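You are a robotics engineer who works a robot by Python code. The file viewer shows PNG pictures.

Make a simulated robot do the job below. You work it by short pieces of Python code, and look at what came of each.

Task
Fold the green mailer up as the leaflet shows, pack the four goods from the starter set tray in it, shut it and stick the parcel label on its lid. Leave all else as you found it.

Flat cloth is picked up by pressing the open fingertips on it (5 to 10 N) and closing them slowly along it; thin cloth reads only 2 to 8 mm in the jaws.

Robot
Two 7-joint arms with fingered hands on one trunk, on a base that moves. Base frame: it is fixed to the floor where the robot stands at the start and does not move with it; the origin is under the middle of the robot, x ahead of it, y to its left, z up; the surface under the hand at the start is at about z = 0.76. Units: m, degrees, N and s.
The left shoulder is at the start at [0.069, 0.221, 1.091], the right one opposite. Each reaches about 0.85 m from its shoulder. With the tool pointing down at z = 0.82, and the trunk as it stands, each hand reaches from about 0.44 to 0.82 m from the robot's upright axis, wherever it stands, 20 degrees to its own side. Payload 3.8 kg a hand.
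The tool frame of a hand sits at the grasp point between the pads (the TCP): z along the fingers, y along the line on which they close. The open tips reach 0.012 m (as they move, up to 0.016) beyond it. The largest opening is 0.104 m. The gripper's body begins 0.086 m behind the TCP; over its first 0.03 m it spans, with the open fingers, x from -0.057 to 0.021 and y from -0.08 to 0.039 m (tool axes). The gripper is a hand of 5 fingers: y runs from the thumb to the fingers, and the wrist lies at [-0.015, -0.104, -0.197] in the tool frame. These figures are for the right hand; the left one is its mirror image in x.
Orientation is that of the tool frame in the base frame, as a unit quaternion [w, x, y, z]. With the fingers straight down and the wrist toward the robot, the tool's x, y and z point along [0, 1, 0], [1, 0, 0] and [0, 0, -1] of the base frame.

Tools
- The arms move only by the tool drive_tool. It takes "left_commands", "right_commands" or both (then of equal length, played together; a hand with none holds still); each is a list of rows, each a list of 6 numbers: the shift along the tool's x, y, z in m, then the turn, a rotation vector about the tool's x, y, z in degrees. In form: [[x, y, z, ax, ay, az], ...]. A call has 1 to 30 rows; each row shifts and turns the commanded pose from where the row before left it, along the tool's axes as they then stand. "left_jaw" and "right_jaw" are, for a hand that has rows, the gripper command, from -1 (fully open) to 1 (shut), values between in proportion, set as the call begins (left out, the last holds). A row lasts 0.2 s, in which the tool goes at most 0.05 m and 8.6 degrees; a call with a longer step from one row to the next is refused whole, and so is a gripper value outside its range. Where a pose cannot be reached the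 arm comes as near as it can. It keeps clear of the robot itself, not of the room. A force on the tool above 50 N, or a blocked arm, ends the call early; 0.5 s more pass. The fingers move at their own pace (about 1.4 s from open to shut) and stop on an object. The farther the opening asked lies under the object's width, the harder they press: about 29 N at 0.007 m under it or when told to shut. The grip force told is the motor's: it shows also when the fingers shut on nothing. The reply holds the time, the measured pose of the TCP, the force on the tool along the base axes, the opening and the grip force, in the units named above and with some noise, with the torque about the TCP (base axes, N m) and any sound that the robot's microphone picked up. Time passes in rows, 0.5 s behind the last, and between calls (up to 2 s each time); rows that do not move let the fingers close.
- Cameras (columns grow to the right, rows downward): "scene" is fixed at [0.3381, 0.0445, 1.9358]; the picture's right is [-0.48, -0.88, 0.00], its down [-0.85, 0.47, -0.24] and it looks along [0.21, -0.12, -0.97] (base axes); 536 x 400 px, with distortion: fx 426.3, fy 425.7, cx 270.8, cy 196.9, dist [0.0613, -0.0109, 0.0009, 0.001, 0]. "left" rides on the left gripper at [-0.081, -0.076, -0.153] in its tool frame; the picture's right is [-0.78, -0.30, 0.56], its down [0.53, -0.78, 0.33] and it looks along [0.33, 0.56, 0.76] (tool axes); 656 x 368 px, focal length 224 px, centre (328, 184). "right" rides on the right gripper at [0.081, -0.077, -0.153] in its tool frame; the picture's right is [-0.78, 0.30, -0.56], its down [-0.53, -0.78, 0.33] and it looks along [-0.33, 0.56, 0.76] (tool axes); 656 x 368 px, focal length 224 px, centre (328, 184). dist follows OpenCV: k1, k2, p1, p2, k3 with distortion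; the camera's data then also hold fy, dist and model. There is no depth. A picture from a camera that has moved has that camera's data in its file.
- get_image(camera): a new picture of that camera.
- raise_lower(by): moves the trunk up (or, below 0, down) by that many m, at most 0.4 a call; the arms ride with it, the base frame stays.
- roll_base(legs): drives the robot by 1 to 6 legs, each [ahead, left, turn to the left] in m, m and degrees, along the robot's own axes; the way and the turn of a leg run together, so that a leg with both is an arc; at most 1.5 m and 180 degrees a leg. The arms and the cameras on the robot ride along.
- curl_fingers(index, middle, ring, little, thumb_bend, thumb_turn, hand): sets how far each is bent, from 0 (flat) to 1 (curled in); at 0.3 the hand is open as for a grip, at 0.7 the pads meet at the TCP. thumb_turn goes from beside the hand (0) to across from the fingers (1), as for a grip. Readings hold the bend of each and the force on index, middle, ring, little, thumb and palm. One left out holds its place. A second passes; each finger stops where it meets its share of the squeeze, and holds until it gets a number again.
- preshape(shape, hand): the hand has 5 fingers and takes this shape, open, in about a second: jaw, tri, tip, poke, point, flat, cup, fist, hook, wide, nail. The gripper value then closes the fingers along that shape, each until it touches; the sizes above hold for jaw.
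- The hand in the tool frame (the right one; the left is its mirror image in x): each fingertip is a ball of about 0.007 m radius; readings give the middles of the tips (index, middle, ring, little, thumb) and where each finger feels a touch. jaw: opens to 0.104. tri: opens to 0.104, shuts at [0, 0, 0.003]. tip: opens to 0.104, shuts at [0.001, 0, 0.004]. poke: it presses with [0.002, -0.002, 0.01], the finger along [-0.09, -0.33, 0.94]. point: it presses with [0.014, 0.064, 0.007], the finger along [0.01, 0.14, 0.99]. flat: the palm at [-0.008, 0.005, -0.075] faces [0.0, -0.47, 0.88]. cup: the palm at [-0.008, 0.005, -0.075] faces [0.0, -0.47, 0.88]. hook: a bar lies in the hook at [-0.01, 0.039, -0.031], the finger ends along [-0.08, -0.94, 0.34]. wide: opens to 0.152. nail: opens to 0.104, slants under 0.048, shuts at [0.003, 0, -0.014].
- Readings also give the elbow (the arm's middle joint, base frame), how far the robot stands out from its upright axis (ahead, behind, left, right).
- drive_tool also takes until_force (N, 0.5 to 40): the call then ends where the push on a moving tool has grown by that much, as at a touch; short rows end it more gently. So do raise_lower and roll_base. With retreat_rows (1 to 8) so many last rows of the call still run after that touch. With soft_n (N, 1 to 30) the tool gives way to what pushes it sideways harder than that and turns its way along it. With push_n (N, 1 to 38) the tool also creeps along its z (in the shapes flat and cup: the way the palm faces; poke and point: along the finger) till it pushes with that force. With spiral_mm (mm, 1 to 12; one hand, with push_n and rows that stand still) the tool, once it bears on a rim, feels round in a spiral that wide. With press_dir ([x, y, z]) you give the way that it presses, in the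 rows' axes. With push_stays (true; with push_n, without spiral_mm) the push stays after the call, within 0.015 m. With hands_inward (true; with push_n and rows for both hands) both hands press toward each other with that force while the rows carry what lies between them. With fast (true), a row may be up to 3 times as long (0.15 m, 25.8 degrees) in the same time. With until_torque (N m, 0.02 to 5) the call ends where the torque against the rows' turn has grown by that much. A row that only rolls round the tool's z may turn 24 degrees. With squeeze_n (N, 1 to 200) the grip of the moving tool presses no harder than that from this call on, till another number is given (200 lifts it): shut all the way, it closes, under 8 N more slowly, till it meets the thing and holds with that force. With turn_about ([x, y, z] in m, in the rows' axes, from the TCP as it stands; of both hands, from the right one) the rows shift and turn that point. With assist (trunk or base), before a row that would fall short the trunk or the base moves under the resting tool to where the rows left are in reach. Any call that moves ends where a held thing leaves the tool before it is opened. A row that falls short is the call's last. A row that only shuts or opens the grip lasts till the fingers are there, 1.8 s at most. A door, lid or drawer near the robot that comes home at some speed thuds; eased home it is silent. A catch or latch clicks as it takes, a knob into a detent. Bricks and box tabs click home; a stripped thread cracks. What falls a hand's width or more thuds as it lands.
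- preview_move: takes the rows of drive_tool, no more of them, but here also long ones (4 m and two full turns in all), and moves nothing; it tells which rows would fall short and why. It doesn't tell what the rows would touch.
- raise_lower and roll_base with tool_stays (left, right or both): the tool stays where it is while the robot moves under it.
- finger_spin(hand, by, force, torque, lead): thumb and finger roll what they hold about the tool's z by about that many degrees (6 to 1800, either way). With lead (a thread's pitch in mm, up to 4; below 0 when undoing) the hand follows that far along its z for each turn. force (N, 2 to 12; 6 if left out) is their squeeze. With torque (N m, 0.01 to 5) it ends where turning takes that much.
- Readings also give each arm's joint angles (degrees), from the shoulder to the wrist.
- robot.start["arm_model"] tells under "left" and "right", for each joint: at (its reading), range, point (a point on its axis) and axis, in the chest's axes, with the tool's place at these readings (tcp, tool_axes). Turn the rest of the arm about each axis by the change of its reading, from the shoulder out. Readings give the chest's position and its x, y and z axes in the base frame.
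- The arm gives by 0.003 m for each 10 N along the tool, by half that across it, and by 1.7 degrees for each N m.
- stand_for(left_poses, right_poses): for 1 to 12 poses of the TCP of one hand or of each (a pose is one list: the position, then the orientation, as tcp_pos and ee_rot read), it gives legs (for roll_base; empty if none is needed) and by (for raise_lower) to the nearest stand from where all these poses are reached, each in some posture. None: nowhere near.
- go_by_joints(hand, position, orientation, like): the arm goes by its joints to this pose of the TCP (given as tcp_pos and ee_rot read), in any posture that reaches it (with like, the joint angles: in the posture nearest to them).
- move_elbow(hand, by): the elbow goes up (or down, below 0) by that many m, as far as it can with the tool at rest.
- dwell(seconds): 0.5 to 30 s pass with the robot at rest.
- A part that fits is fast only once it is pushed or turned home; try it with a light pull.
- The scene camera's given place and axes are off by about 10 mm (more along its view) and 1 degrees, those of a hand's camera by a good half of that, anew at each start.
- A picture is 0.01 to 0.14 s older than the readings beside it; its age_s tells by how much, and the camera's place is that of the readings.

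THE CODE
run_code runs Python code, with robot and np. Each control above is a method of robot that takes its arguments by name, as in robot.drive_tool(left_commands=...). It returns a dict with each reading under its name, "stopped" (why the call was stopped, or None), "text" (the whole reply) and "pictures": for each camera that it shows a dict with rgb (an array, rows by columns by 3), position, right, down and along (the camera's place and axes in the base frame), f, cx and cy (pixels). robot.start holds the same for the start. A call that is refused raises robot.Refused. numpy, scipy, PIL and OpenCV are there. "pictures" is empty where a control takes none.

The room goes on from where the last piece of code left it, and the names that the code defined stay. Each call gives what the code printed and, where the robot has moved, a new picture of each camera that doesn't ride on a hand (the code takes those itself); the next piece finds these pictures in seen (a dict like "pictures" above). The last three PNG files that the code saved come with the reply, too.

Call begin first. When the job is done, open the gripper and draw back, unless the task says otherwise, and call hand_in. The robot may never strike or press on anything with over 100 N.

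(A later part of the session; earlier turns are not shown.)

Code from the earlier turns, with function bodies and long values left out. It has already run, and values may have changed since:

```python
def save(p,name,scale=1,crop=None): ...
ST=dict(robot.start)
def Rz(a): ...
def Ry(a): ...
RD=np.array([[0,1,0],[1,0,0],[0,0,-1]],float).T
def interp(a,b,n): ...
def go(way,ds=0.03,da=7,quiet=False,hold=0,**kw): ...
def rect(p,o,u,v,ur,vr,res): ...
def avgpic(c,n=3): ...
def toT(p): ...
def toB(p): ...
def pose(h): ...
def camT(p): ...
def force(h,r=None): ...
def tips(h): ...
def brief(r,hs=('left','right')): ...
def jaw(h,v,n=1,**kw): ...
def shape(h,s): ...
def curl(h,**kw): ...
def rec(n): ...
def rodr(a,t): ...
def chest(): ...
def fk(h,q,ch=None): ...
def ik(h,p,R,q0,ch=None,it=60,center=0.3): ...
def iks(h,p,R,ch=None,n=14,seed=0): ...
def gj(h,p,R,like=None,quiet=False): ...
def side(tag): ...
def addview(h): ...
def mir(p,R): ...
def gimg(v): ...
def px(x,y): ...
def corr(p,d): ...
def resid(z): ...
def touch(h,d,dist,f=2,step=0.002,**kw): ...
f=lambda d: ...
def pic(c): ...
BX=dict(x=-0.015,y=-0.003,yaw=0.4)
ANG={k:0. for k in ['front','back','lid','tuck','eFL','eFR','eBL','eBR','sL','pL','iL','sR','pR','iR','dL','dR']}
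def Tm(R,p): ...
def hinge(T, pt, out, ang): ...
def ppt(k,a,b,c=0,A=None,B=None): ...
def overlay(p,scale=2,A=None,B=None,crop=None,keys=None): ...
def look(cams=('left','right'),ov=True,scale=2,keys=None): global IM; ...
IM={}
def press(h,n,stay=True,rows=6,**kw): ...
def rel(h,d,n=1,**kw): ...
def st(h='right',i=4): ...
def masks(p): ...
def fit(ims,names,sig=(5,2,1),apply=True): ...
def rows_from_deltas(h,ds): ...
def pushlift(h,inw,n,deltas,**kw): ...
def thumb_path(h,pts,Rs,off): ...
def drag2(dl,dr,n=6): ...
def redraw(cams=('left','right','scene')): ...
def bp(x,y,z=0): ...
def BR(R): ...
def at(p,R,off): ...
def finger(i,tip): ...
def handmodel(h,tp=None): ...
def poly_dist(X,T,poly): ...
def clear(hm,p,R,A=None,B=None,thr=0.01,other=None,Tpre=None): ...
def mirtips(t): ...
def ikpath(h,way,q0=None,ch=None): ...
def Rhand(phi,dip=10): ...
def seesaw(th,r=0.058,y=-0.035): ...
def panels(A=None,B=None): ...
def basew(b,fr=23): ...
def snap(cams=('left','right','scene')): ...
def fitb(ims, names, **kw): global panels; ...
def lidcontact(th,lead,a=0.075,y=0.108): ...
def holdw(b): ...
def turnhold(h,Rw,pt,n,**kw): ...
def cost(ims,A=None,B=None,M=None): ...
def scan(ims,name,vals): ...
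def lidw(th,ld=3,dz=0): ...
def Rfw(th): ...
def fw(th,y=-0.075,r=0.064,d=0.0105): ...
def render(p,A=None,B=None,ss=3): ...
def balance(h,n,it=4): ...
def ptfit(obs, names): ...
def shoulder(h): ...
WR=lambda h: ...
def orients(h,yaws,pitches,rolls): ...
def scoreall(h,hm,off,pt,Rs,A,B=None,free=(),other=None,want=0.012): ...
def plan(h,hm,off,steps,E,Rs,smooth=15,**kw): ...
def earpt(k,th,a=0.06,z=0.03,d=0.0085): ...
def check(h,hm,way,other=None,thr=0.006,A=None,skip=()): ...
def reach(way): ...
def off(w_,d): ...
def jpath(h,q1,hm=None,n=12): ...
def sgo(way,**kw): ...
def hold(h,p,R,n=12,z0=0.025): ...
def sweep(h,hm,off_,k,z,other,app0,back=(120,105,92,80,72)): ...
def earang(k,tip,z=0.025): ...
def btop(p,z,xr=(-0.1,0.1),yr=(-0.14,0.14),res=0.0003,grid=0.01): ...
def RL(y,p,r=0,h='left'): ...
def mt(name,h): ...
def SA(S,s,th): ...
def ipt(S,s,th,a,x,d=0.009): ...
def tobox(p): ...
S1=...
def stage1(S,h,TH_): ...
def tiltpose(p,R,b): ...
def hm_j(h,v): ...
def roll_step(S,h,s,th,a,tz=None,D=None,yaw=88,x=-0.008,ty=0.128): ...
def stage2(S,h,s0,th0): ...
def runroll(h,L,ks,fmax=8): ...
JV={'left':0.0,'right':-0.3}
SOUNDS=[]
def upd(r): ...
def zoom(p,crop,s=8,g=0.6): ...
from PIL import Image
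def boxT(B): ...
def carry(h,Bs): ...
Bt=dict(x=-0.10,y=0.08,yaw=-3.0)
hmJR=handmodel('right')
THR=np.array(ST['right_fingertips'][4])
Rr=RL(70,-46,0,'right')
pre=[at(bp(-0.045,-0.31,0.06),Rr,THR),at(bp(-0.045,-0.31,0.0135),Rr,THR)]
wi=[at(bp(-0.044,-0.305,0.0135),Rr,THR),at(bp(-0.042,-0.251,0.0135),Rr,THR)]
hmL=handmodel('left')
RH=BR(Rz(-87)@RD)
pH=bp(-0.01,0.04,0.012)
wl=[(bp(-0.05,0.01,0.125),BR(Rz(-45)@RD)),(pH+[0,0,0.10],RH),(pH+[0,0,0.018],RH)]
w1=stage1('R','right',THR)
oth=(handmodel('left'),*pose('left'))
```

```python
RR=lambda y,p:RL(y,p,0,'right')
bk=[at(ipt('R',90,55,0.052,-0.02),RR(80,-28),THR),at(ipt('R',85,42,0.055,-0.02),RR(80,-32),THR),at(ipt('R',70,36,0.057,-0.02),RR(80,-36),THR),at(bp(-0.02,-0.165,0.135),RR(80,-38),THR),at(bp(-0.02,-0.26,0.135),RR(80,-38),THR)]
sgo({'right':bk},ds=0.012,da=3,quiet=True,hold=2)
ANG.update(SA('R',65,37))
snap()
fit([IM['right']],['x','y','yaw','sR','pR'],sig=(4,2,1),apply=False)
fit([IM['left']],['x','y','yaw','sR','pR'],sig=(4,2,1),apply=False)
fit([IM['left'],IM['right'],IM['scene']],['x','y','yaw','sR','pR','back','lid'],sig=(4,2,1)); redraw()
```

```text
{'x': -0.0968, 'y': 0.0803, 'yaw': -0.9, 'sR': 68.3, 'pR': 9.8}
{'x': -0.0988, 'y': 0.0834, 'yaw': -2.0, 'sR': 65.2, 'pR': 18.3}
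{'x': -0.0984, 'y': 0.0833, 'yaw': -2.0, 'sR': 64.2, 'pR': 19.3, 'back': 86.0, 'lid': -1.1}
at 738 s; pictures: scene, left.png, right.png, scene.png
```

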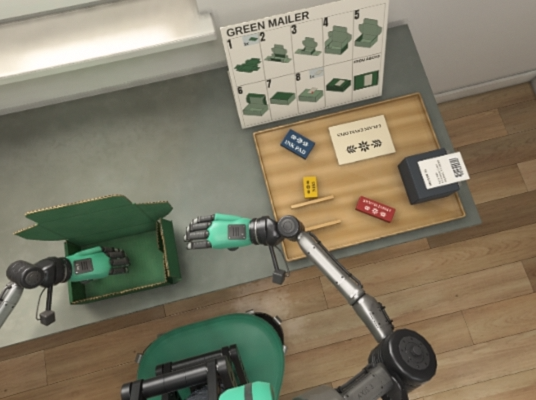

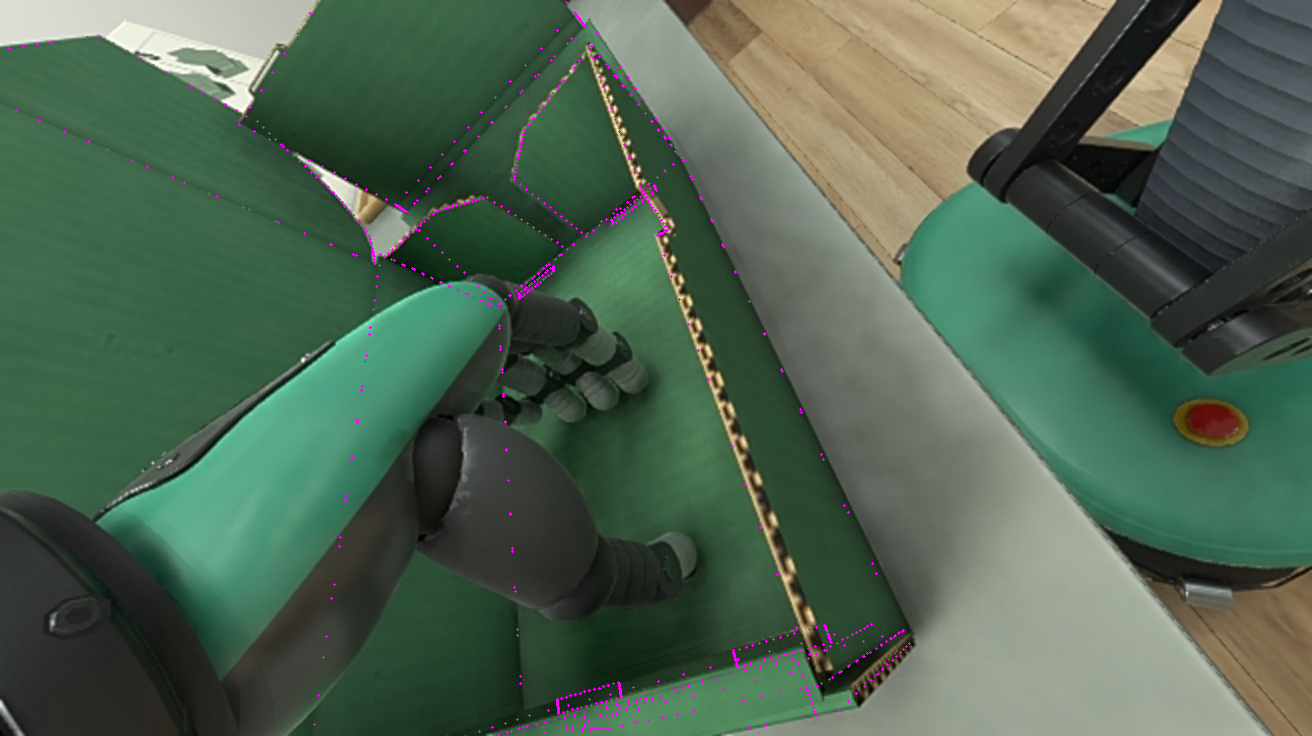

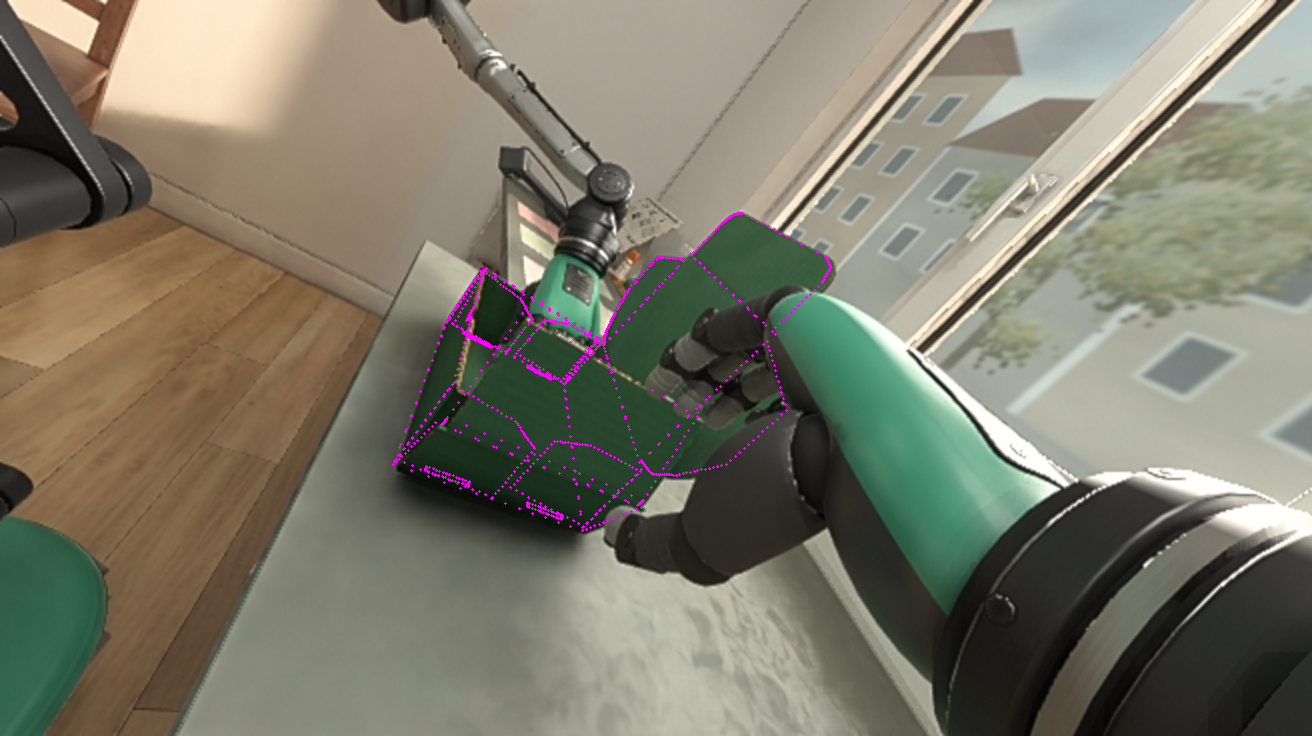

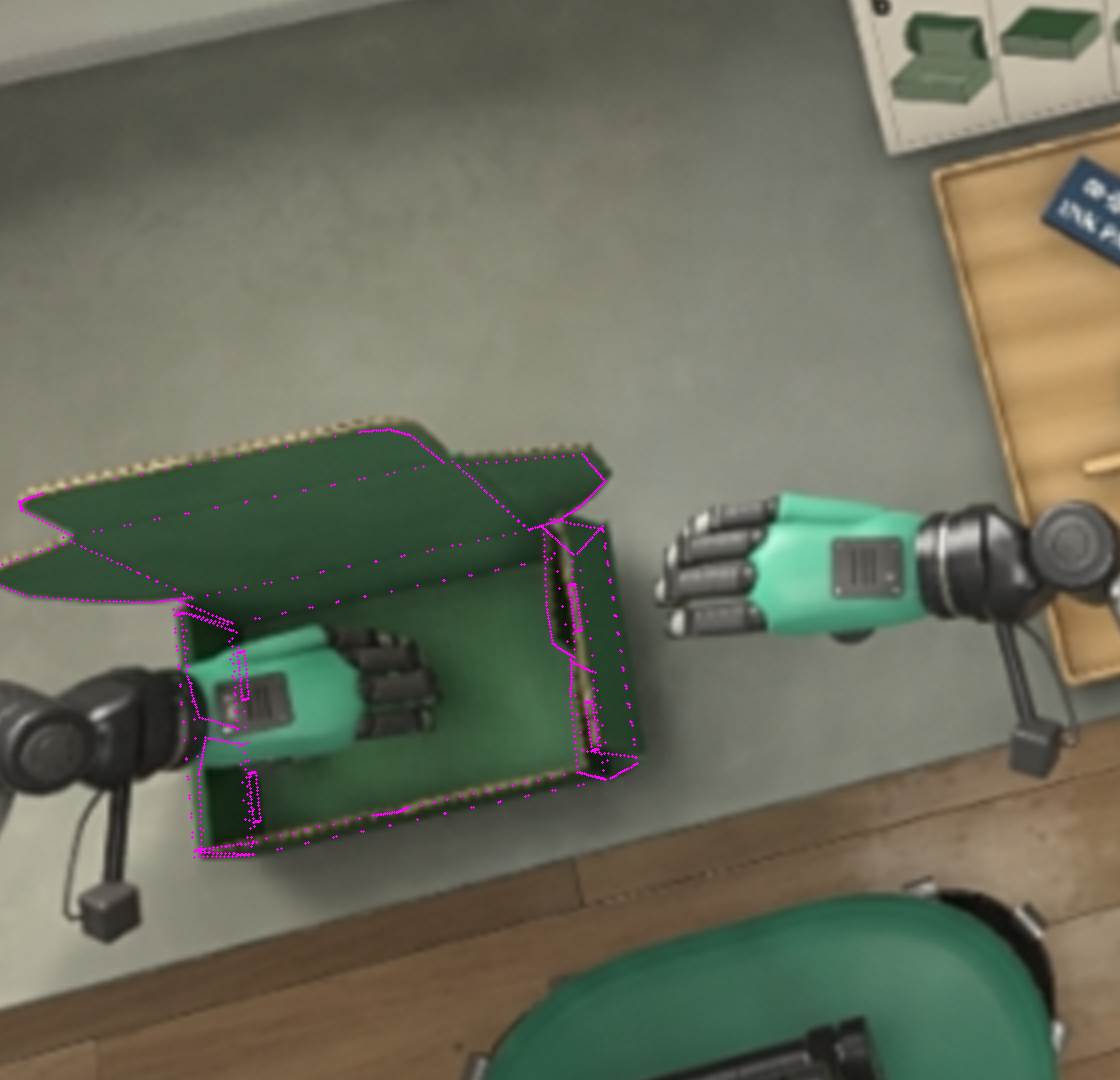

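```python
BX.update(x=-0.098,y=0.082,yaw=-1.8); ANG.update(SA('R',65,37))
L2=stage2('R','right',65,37)
for k,q in enumerate(L2[:9]):
    print(k,[c for c in clear(hm_j('right',q['v']),*q['w'],A=q['A'] if k else None,thr=0.007,other=oth) if 'tip' not in c[2] or 'other' in c[1]])
assert check('right',hmJR,[L2[0]['w']],oth) and reach({'right':[q['w'] for q in L2]})
go({'right':[L2[0]['w']]},ds=0.015,da=4,quiet=True,hold=1)
runroll('right',L2,range(1,9))
snap(); redraw(('left','right'))
```

```text
0 []
1 [(5, 'iR', 'index'), (6, 'iR', 'middle')]
2 []
3 []
4 []
5 []
6 []
7 []
8 []
1 mid [ 0.0039 -0.15    0.1264] th [-0.0087 -0.204   0.0867] F [-0.7 -0.1  0.4] [0.1, 0.0, 0.1, 0.0, 0.1, 0.1] [] 
2 mid [ 0.0053 -0.1175  0.1261] th [-0.0074 -0.1728  0.0882] F [ 0.2 -0.9  1.1] [0.3, 0.1, 0.0, 0.0, 0.1, 0.0] [] 
3 mid [ 0.0017 -0.0899  0.1224] th [-0.011  -0.1456  0.0851] F [-0.  -0.7  0.1] [0.8, 0.1, 0.1, 0.0, 0.1, 0.1] [] 
4 mid [ 0.0044 -0.077   0.1129] th [-0.0081 -0.1336  0.0769] F [ 0.1 -0.7  0.4] [1.2, 0.1, 0.0, 0.0, 0.0, 0.0] [] 
5 mid [ 0.0059 -0.0716  0.1006] th [-0.007  -0.1302  0.0681] F [ 0.3 -0.   1.5] [0.1, 2.1, 0.0, 0.0, 0.1, 0.0] [] 
6 mid [ 0.0054 -0.0681  0.0876] th [-0.0077 -0.1303  0.0626] F [ 0.7 -0.3  1.3] [0.0, 1.6, 0.0, 0.0, 0.1, 0.1] [] 
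7 mid [ 0.0036 -0.0652  0.0775] th [-0.0097 -0.1293  0.0578] F [-0.1  0.6  1.1] [0.0, 1.4, 0.0, 0.0, 0.0, 0.0] [] 
8 mid [ 0.0037 -0.0697  0.0615] th [-0.0093 -0.1277  0.0492] F [-0.6 -0.2  0.2] [1.0, 0.8, 0.2, 0.0, 3.0, 0.1] []
at 750 s; pictures: scene, left.png, right.png
```

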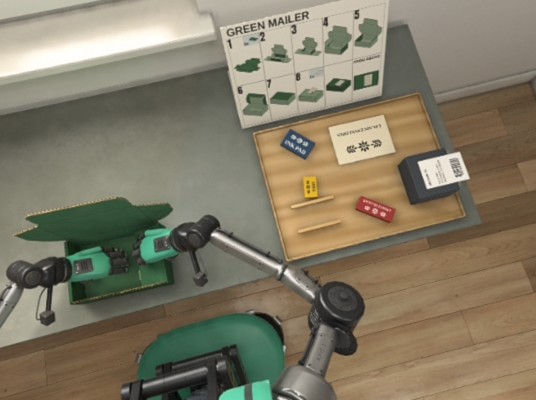

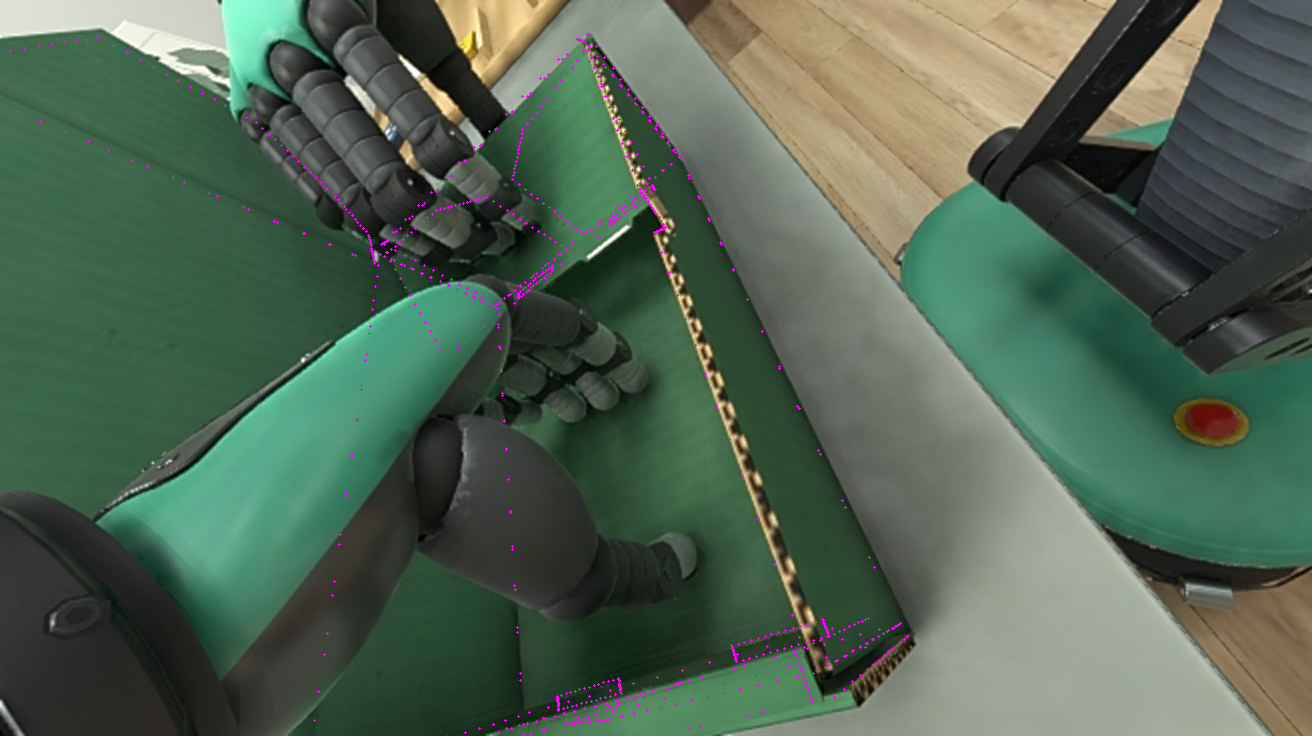

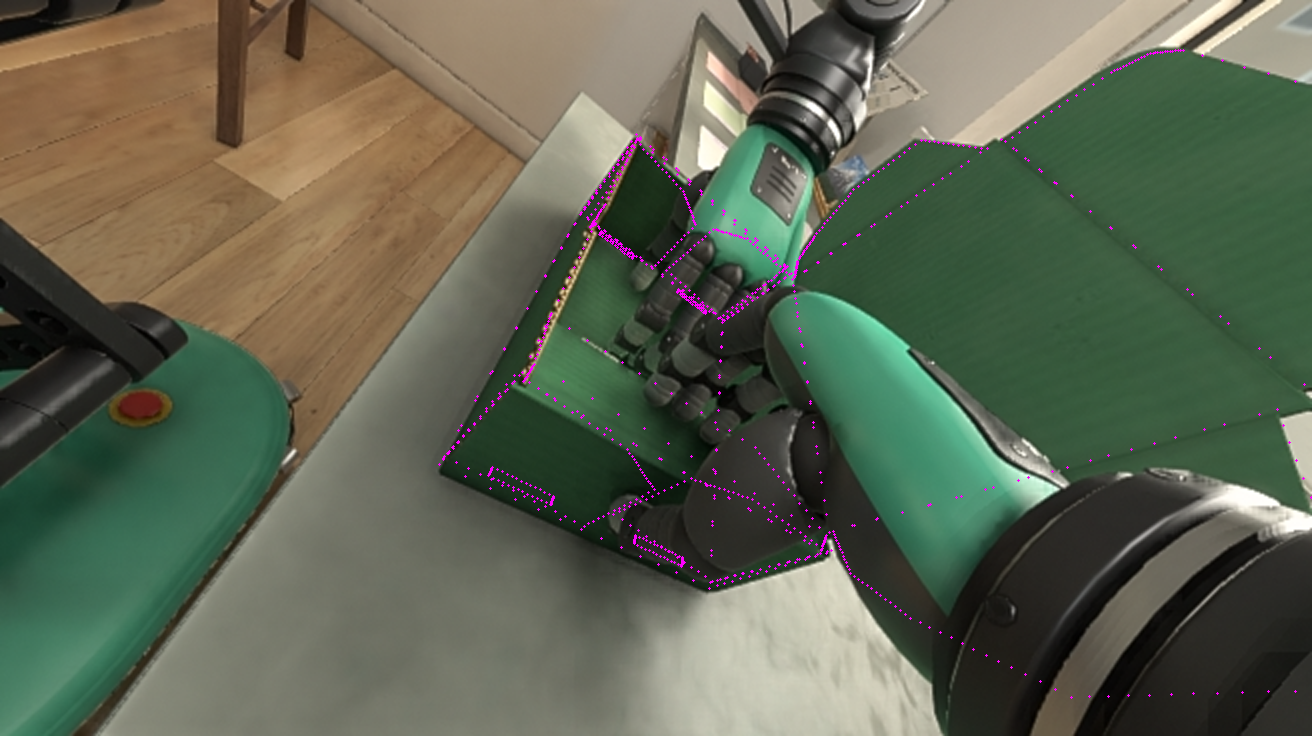

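```python
runroll('right',L2,range(9,15),fmax=12)
r=jaw('right',1.0,n=3); st('right',1); print(ST['right_width'])
r=jaw('right',0.55,n=3); st('right',1); JV['right']=0.55
a1=avgpic('left',4)
Image.fromarray(zoom(a1,(170,0,350,165),5)).save('a.png')
```

```text
9 mid [ 0.0036 -0.0724  0.0551] th [-0.0091 -0.1264  0.0475] F [ 1.1 -1.5  2.4] [1.6, 1.0, 0.0, 0.0, 4.2, 0.0] [] 
right p [-0.1109 -0.0203  0.0508] F [0.4 0.9 2.2] w 0.042 g 0.1 ff [0.8, 1.7, 0.0, 0.1, 0.0, 0.0] j [46, 39, -67, 97, 80, -51, -44]
STOPPED: stopped in row 2 (right hand): the held thing left the tool; the commanded pose is now the measured one
stopped in row 2 (right hand): the held thing left the tool; the commanded pose is now the measured one
10 mid [ 0.0033 -0.077   0.0465] th [-0.0101 -0.1273  0.0438] F [-0.2 -0.8 -0.6] [1.9, 0.5, 0.4, 0.0, 4.5, 0.0] [] 
11 mid [ 0.0034 -0.085   0.0398] th [-0.0093 -0.1267  0.0394] F [-0.1 -0.4 -0.1] [2.4, 0.5, 0.0, 0.0, 4.9, 0.0] [] 
12 mid [ 0.0045 -0.0924  0.0371] th [-0.0083 -0.1254  0.0362] F [-0.9 -2.   1.6] [6.2, 2.6, 0.4, 0.0, 11.5, 0.0] [] 
13 mid [ 0.0053 -0.0941  0.036 ] th [-0.007  -0.1263  0.0353] F [-0.4 -1.7  5.3] [9.9, 4.9, 1.8, 0.9, 18.6, 0.0] [] 
14 mid [ 0.0063 -0.096   0.0362] th [-0.0062 -0.1269  0.0355] F [3.3 5.1 9.6] [15.9, 8.1, 3.9, 3.0, 24.6, 0.0] [] 
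right tip [-0.095  -0.0142  0.0362] F [2.8 4.2 9.9] ff [15.7, 7.9, 3.8, 3.0, 24.5, 0.1] touch [[0.0072, 0.0136, 0.0051], [-0.0108, 0.0142, 0.0049], [-0.0269, 0.013, 0.0012], [-0.043, 0.0118, -0.0115], [-0.0002, -0.0087, 0.0014]] 
0.0185
right tip [-0.096  -0.0139  0.0362] F [0.3 0.4 0. ] ff [0.3, 0.4, 0.1, 0.0, 0.2, 0.0] touch [[0.0061, 0.0106, 0.0045], [-0.0113, 0.0111, 0.0044], None, None, None]
at 765 s; pictures: scene, a.png
```

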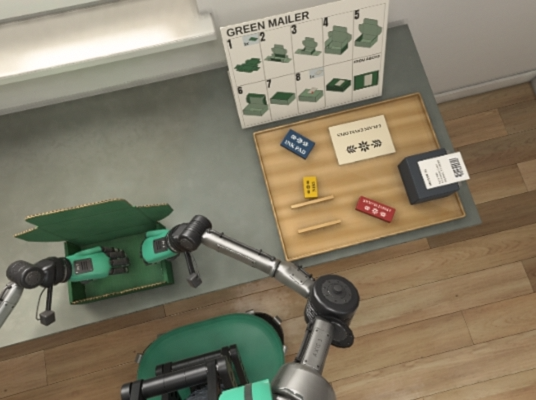

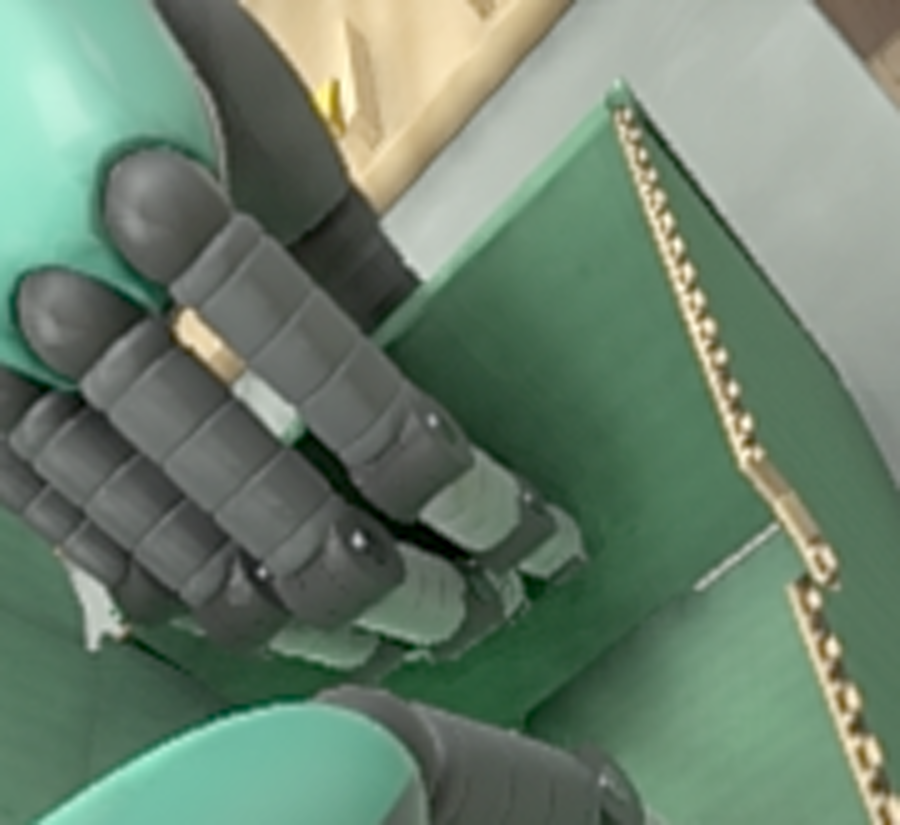

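```python
p,R=pose('right'); print(tobox(p))
go({'right':[(bp(-0.006,-0.1125,0.031),RR(90,0))]},ds=0.003,da=2,quiet=True); st('right',1)
r=jaw('right',1.0,n=2); print(ST['right_width'],force('right').round(1),ST['right_finger forces'])
for i in range(4):
    if ST['right_width']<0.0125 or force('right')[2]<-5: break
    p,R=pose('right')
    r=upd(robot.drive_tool(right_commands=[[0,0,-0.0008,0,0,0],[0]*6]))
    print(ST['right_width'],force('right').round(1),ST['right_finger forces'],tobox(tips('right')[1]).round(4),r['stopped'])
a1=avgpic('left',3)
Image.fromarray(zoom(a1,(170,0,350,165),5)).save('a.png')
```

```text
[-0.0066 -0.113   0.0381]
right tip [-0.0991 -0.0114  0.0219] F [0.1 5.  5. ] ff [1.8, 2.7, 0.5, 0.1, 0.1, 0.1] touch [[0.0062, 0.016, 0.0061], [-0.0109, 0.0158, 0.0054], [-0.0278, 0.0146, 0.0024], None, None] 
SOUND heard click, click
0.0138 [-0.5 -5.1  1. ] [10.7, 4.5, 1.0, 0.0, 21.1, 0.0]
0.0133 [-0.5 -5.8 -0.2] [10.4, 4.3, 1.7, 0.0, 21.4, 0.1] [ 0.0017 -0.1059  0.0215] None
0.0133 [ 0.4 -5.1 -0.3] [10.4, 4.3, 1.6, 0.0, 21.2, 0.0] [ 0.0017 -0.1059  0.0215] None
0.0133 [-0.  -3.1 -2.5] [10.2, 4.7, 1.7, 0.0, 20.6, 0.0] [ 0.0018 -0.106   0.0216] None
0.0134 [-0.9 -2.2 -4.9] [10.5, 5.4, 2.1, 0.1, 21.3, 0.0] [ 0.0008 -0.1057  0.0219] None
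at 770 s; pictures: scene, a.png
```

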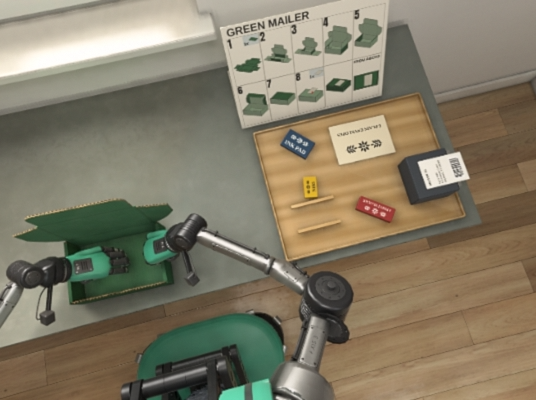

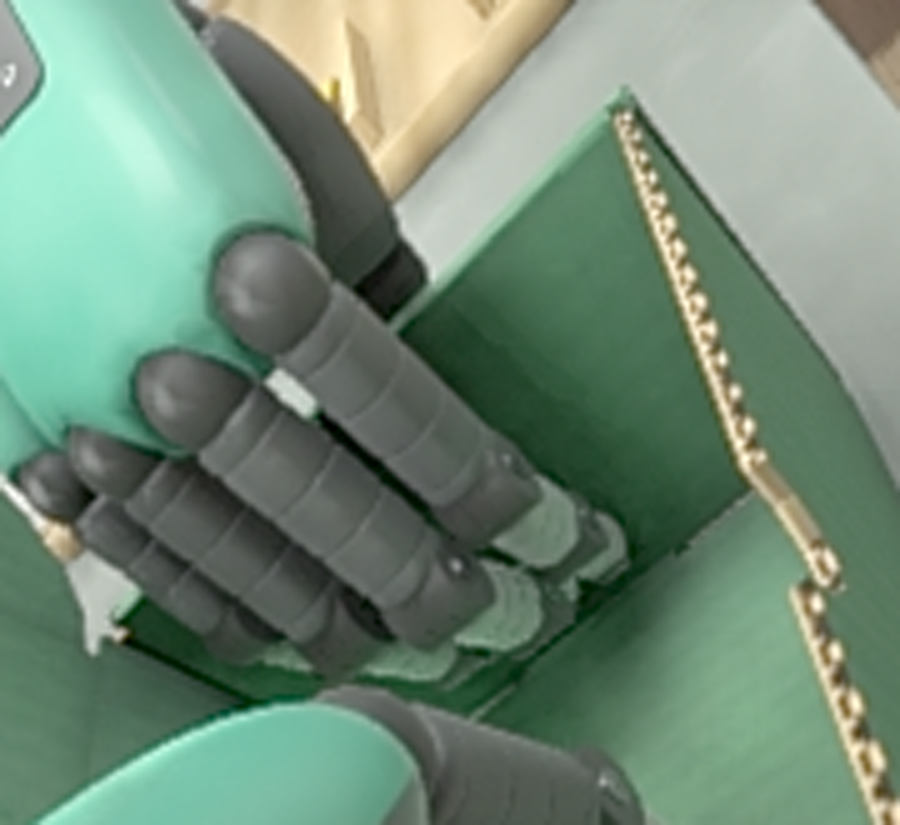

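```python
jaw('right',0.2,n=3); JV['right']=0.2; st('right',1)
rel('right',[0,0,0.08],7)
FT=(np.array(ST['right_fingertips'][1])+np.array(ST['right_fingertips'][0]))/2
Rq=RR(90,-8)
sgo({'right':[at(bp(0,-0.1158,0.097),Rq,FT)]},ds=0.01,quiet=True,hold=1)
r=touch('right',[0,0,-1],0.018,4,0.001); r=press('right',7,stay=False,rows=6); st('right',1); print(tobox(tips('right')[1]),tobox(tips('right')[0]))
rel('right',[0,0,0.03],3)
rel('left',[0,0,0.02],3); rel('left',[0,0,0.10],4)
ANG.update(SA('R',90,180)); ANG.update(eFR=90,eBR=90)
sgo({'right':[(bp(-0.03,-0.10,0.15),BR(Rz(45)@Ry(15)@RD))],'left':[(bp(-0.03,0.11,0.15),BR(Rz(-40)@Ry(15)@RD))]},quiet=True,hold=1)
snap(); fit([IM['left'],IM['right'],IM['scene']],['x','y','yaw','back','lid'],sig=(4,2,1)); redraw(); print(SOUNDS)
```

```text
SOUND heard click, click
right tip [-0.0988 -0.0095  0.0202] F [-0.2  0.4 -0.5] ff [0.0, 0.1, 0.0, 0.0, 0.0, 0.1] touch None 
right tip [-0.0925 -0.033   0.0877] F [-1.8 -1.4  7.2] ff [0.2, 7.0, 0.0, 0.0, 0.0, 0.0] touch [None, [-0.0076, 0.0261, 0.0117], None, None, None] 
[ 0.0092 -0.1148  0.0877] [-0.0084 -0.1133  0.0863]
{'x': -0.0965, 'y': 0.0818, 'yaw': -1.6, 'back': 88.0, 'lid': 0.7}
[(675.3, 'heard', 'click, click'), (767.7, 'heard', 'click, click'), (772.0, 'heard', 'click, click')]
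at 786 s; pictures: scene, left.png, right.png, scene.png
```

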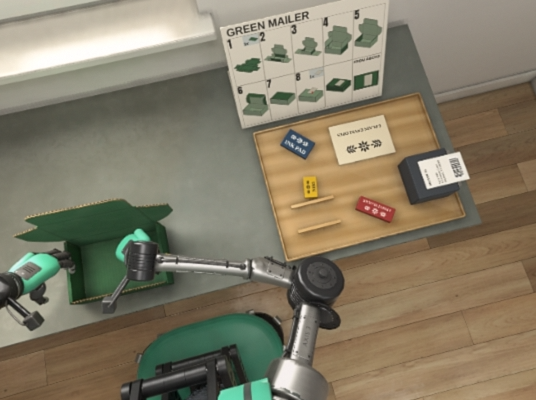

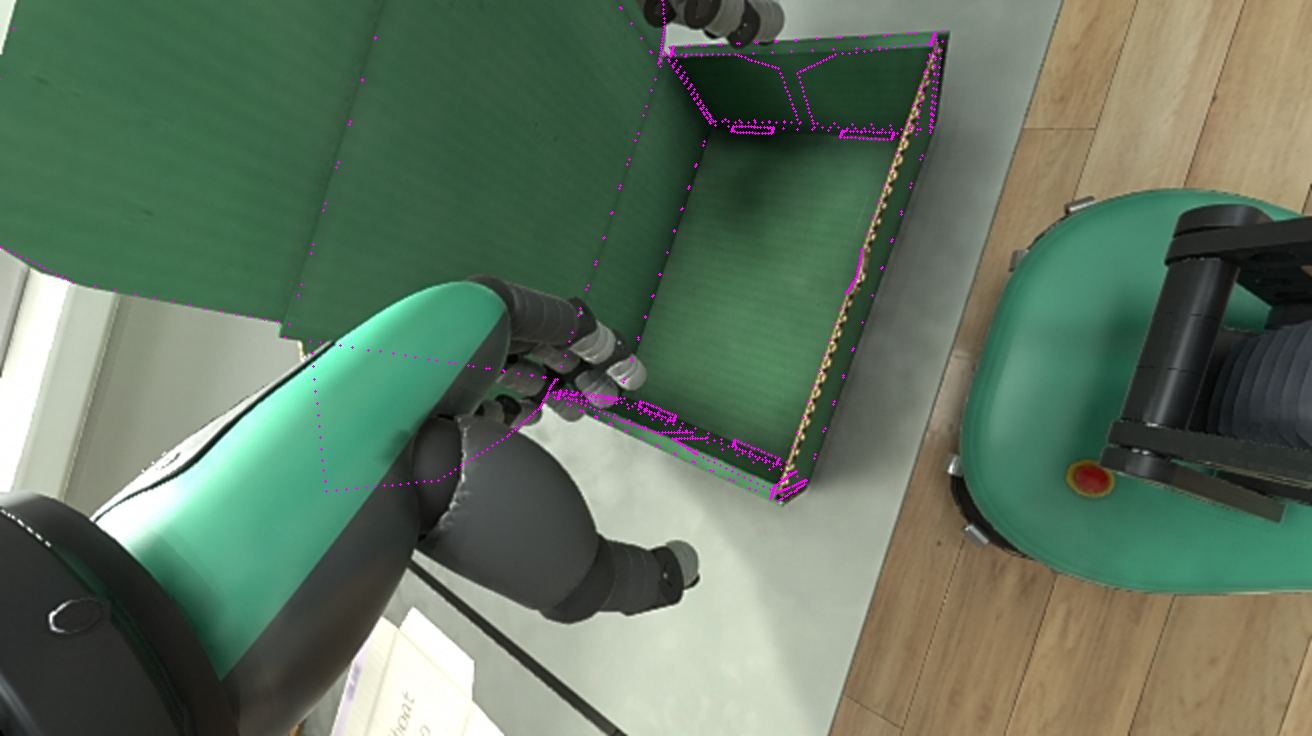

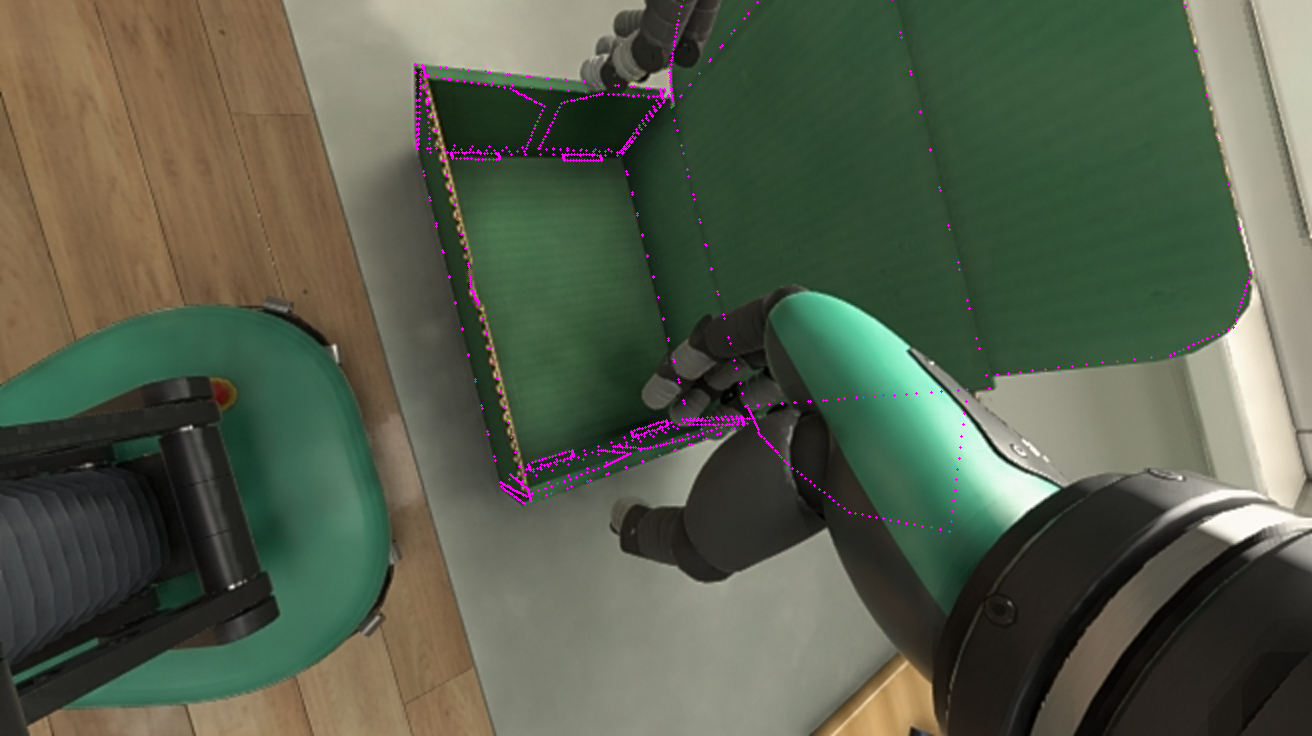

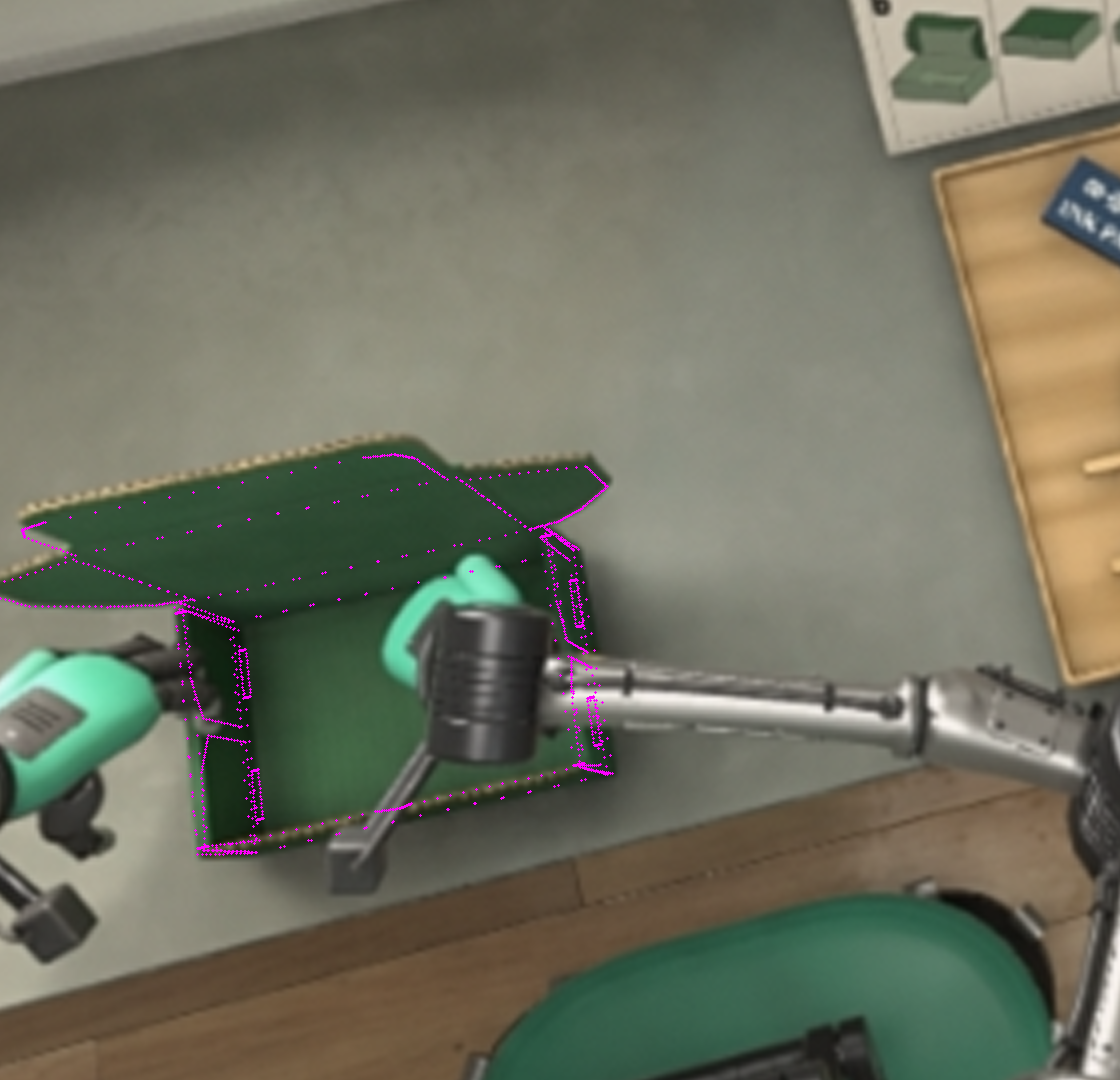

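```python
FT=(np.array(ST['left_fingertips'][1])+np.array(ST['left_fingertips'][0]))/2
Rq=RL(90,-8); wl=[at(bp(0,0.1145,0.13),Rq,FT),at(bp(0,0.1145,0.097),Rq,FT)]
wr=[(np.array([-0.14,-0.22,0.18]),Rz(30)@Ry(10)@RD),(np.array([-0.08,-0.46,0.17]),Rz(0)@Ry(15)@RD)]
print(check('left',handmodel('left'),wl),check('right',handmodel('right'),wr))
sgo({'right':wr},ds=0.03,quiet=True,hold=1)
sgo({'left':wl},ds=0.012,quiet=True,hold=1)
r=touch('left',[0,0,-1],0.018,4,0.001); r=press('left',7,stay=False,rows=6); st('left',1); print(tobox(tips('left')[1]),tobox(tips('left')[0]))
rel('left',[0,0,0.03],3)
sgo({'left':[(bp(-0.04,0.17,0.15),BR(Rz(-40)@Ry(15)@RD))]},quiet=True,hold=1)
t1=avgpic('right',3); save(t1,'a.png',2)
```

```text
True True
SOUND heard click, click
left tip [-0.0864  0.1941  0.089 ] F [ 0.1 -0.2  6.2] ff [0.0, 6.2, 0.0, 0.1, 0.0, 0.0] touch [None, [0.0074, 0.0421, 0.0125], None, None, None] 
[0.007  0.1125 0.089 ] [-0.0098  0.113   0.0874]
at 801 s; pictures: scene, a.png
```

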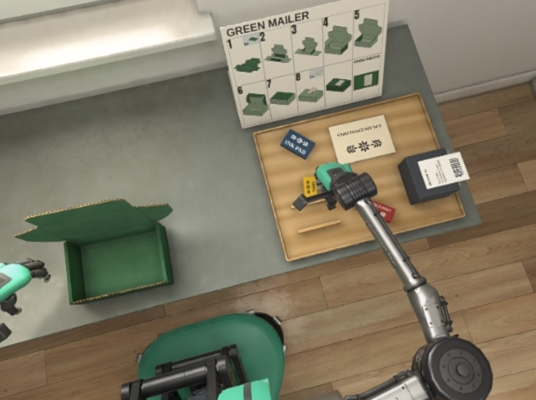

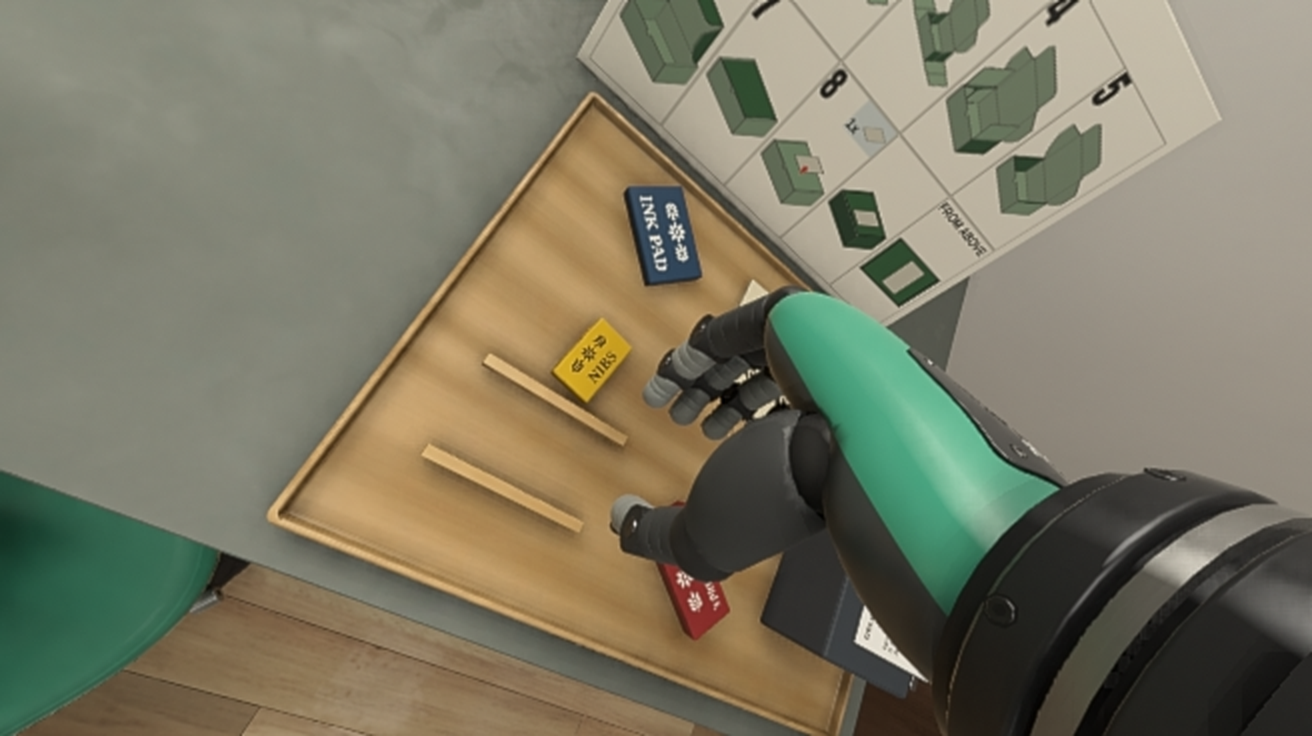

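```python
a0=avgpic('left',2)
sgo({'left':wl},ds=0.015,quiet=True,hold=1)
r=touch('left',[0,0,-1],0.018,1.5,0.001); st('left',1); print(tobox(tips('left')[1]),tobox(tips('left')[0]))
for n in (2,4,7,11):
    r=press('left',n,stay=False,rows=6); print(n,force('left').round(1),tobox(tips('left')[1]).round(4),ST['left_touch'])
rel('left',[0,0,0.02],3)
print(SOUNDS)
```

```text
left tip [-0.0847  0.1954  0.0866] F [-0.7  0.   0.4] ff [0.1, 0.9, 0.0, 0.1, 0.1, 0.0] touch [None, [0.0089, 0.0416, 0.0121], None, None, None] stopped in row 13 (left hand): the force on the tool changed by as much as was asked; the commanded pose now lies on the row's line, as far along as the tool got
[0.0086 0.1139 0.0866] [-0.0082  0.1144  0.0852]
2 [0.1 0.3 2.4] [0.0082 0.1138 0.0862] [None, [0.0088, 0.0412, 0.0121], None, None, None]
4 [-0.1  0.2  4. ] [0.0086 0.1138 0.0864] [None, [0.0094, 0.0405, 0.0119], None, None, None]
SOUND heard click, click
7 [-1.   0.8  7.3] [0.0085 0.1128 0.0881] [None, [0.0088, 0.0406, 0.0114], None, None, None]
11 [-0.5  1.8 10.8] [0.0079 0.1126 0.0868] [None, [0.0077, 0.0403, 0.0127], None, None, None]
[(675.3, 'heard', 'click, click'), (767.7, 'heard', 'click, click'), (772.0, 'heard', 'click, click'), (797.6, 'heard', 'click, click'), (810.9, 'heard', 'click, click')]
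at 813 s; pictures: scene
```

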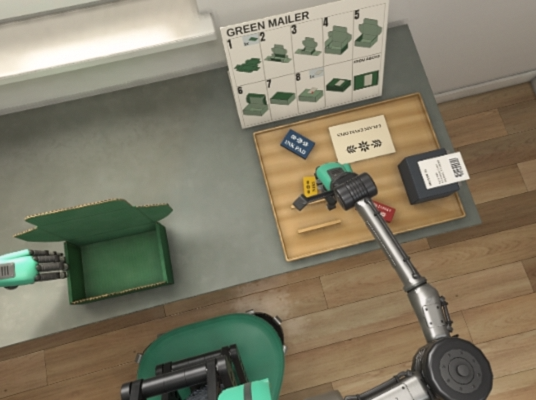

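```python
def spinepress(h,ns,y=0.1135,x=0.0,pit=-3):
    sg=1 if h=='left' else -1
    FT=(np.array(ST[h+'_fingertips'][1])+np.array(ST[h+'_fingertips'][0]))/2
    Rq=RL(90,pit,0,h)
    sgo({h:[at(bp(x,sg*y,0.095),Rq,FT)]},ds=0.01,quiet=True,hold=1)
    r=touch(h,[0,0,-1],0.016,2,0.001)
    for n in ns:
        r=press(h,n,stay=False,rows=6); print(n,force(h).round(1),tobox(tips(h)[1]).round(4),ST[h+'_finger forces'],ST[h+'_touch'][:2] if ST.get(h+'_touch') else None)
    rel(h,[0,0,0.012],4); rel(h,[0,0,0.008],1)
spinepress('left',(6,12,20),y=0.114)
print('retest'); spinepress('left',(4,8),y=0.114)
```

```text
SOUND heard click, click
6 [-0.7 -0.5  4.6] [0.0063 0.114  0.0864] [0.1, 5.2, 0.0, 0.0, 0.0, 0.0] [None, [0.0082, 0.0398, 0.0115]]
12 [-3.2  0.7 12.3] [0.0071 0.112  0.0862] [0.1, 11.8, 0.0, 0.0, 0.0, 0.1] [None, [0.0081, 0.0405, 0.0117]]
20 [-3.4  2.4 17.9] [0.0069 0.1111 0.086 ] [0.0, 18.9, 0.0, 0.0, 0.0, 0.0] [None, [0.0076, 0.0407, 0.012]]
retest
4 [-1.2  0.6  4.7] [0.0101 0.1148 0.0859] [0.0, 4.3, 0.0, 0.1, 0.1, 0.0] [None, [0.0084, 0.0411, 0.012]]
8 [-2.5  1.7  9.3] [0.0119 0.1148 0.0863] [0.0, 9.3, 0.0, 0.0, 0.1, 0.0] [None, [0.0073, 0.0401, 0.0119]]
at 832 s; pictures: scene
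```

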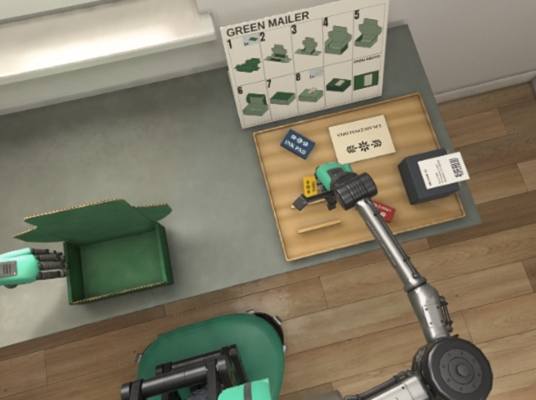

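```python
spinepress('left',(4,8,12),y=0.1125)
```

```text
4 [0.1 0.  4.2] [0.0089 0.1111 0.0835] [1.9, 2.2, 0.0, 0.0, 0.1, 0.0] [[-0.0053, 0.0385, 0.0086], [0.0113, 0.0385, 0.0087]]
8 [ 0.9 -1.3  2.3] [0.0089 0.1081 0.0806] [1.3, 0.8, 0.0, 0.1, 0.1, 0.0] [[-0.0055, 0.0359, 0.006], [0.0102, 0.0368, 0.0071]]
12 [ 0.7 -0.   1.6] [0.0104 0.11   0.0487] [0.0, 0.0, 0.0, 1.3, 0.0, 0.0] [None, None]
at 842 s; pictures: scene
```

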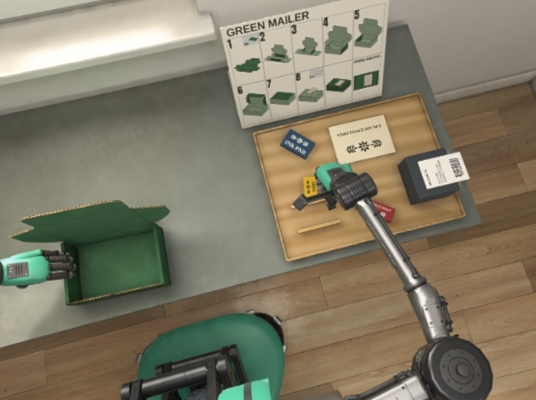

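```python
rel('left',[0,0,0.05],5); st('left',1)
sgo({'left':[(bp(-0.04,0.14,0.15),BR(Rz(-40)@Ry(15)@RD))]},quiet=True,hold=1)
BX['y']+=0.01
snap(('left','scene')); fit([IM['left'],IM['scene']],['x','y','yaw','back','lid'],sig=(6,3,1)); fit([IM['left']],['x','y','yaw'],sig=(3,1),apply=False); redraw(('left','scene'))
```

```text
left tip [-0.0842  0.1932  0.1171] F [-0.1 -0.7  0. ] ff [0.0, 0.1, 0.0, 0.0, 0.1, 0.1] touch None 
{'x': -0.0985, 'y': 0.0914, 'yaw': -2.0, 'back': 87.6, 'lid': -0.7}
{'x': -0.0993, 'y': 0.0916, 'yaw': -2.2}
at 846 s; pictures: scene, left.png, scene.png
```

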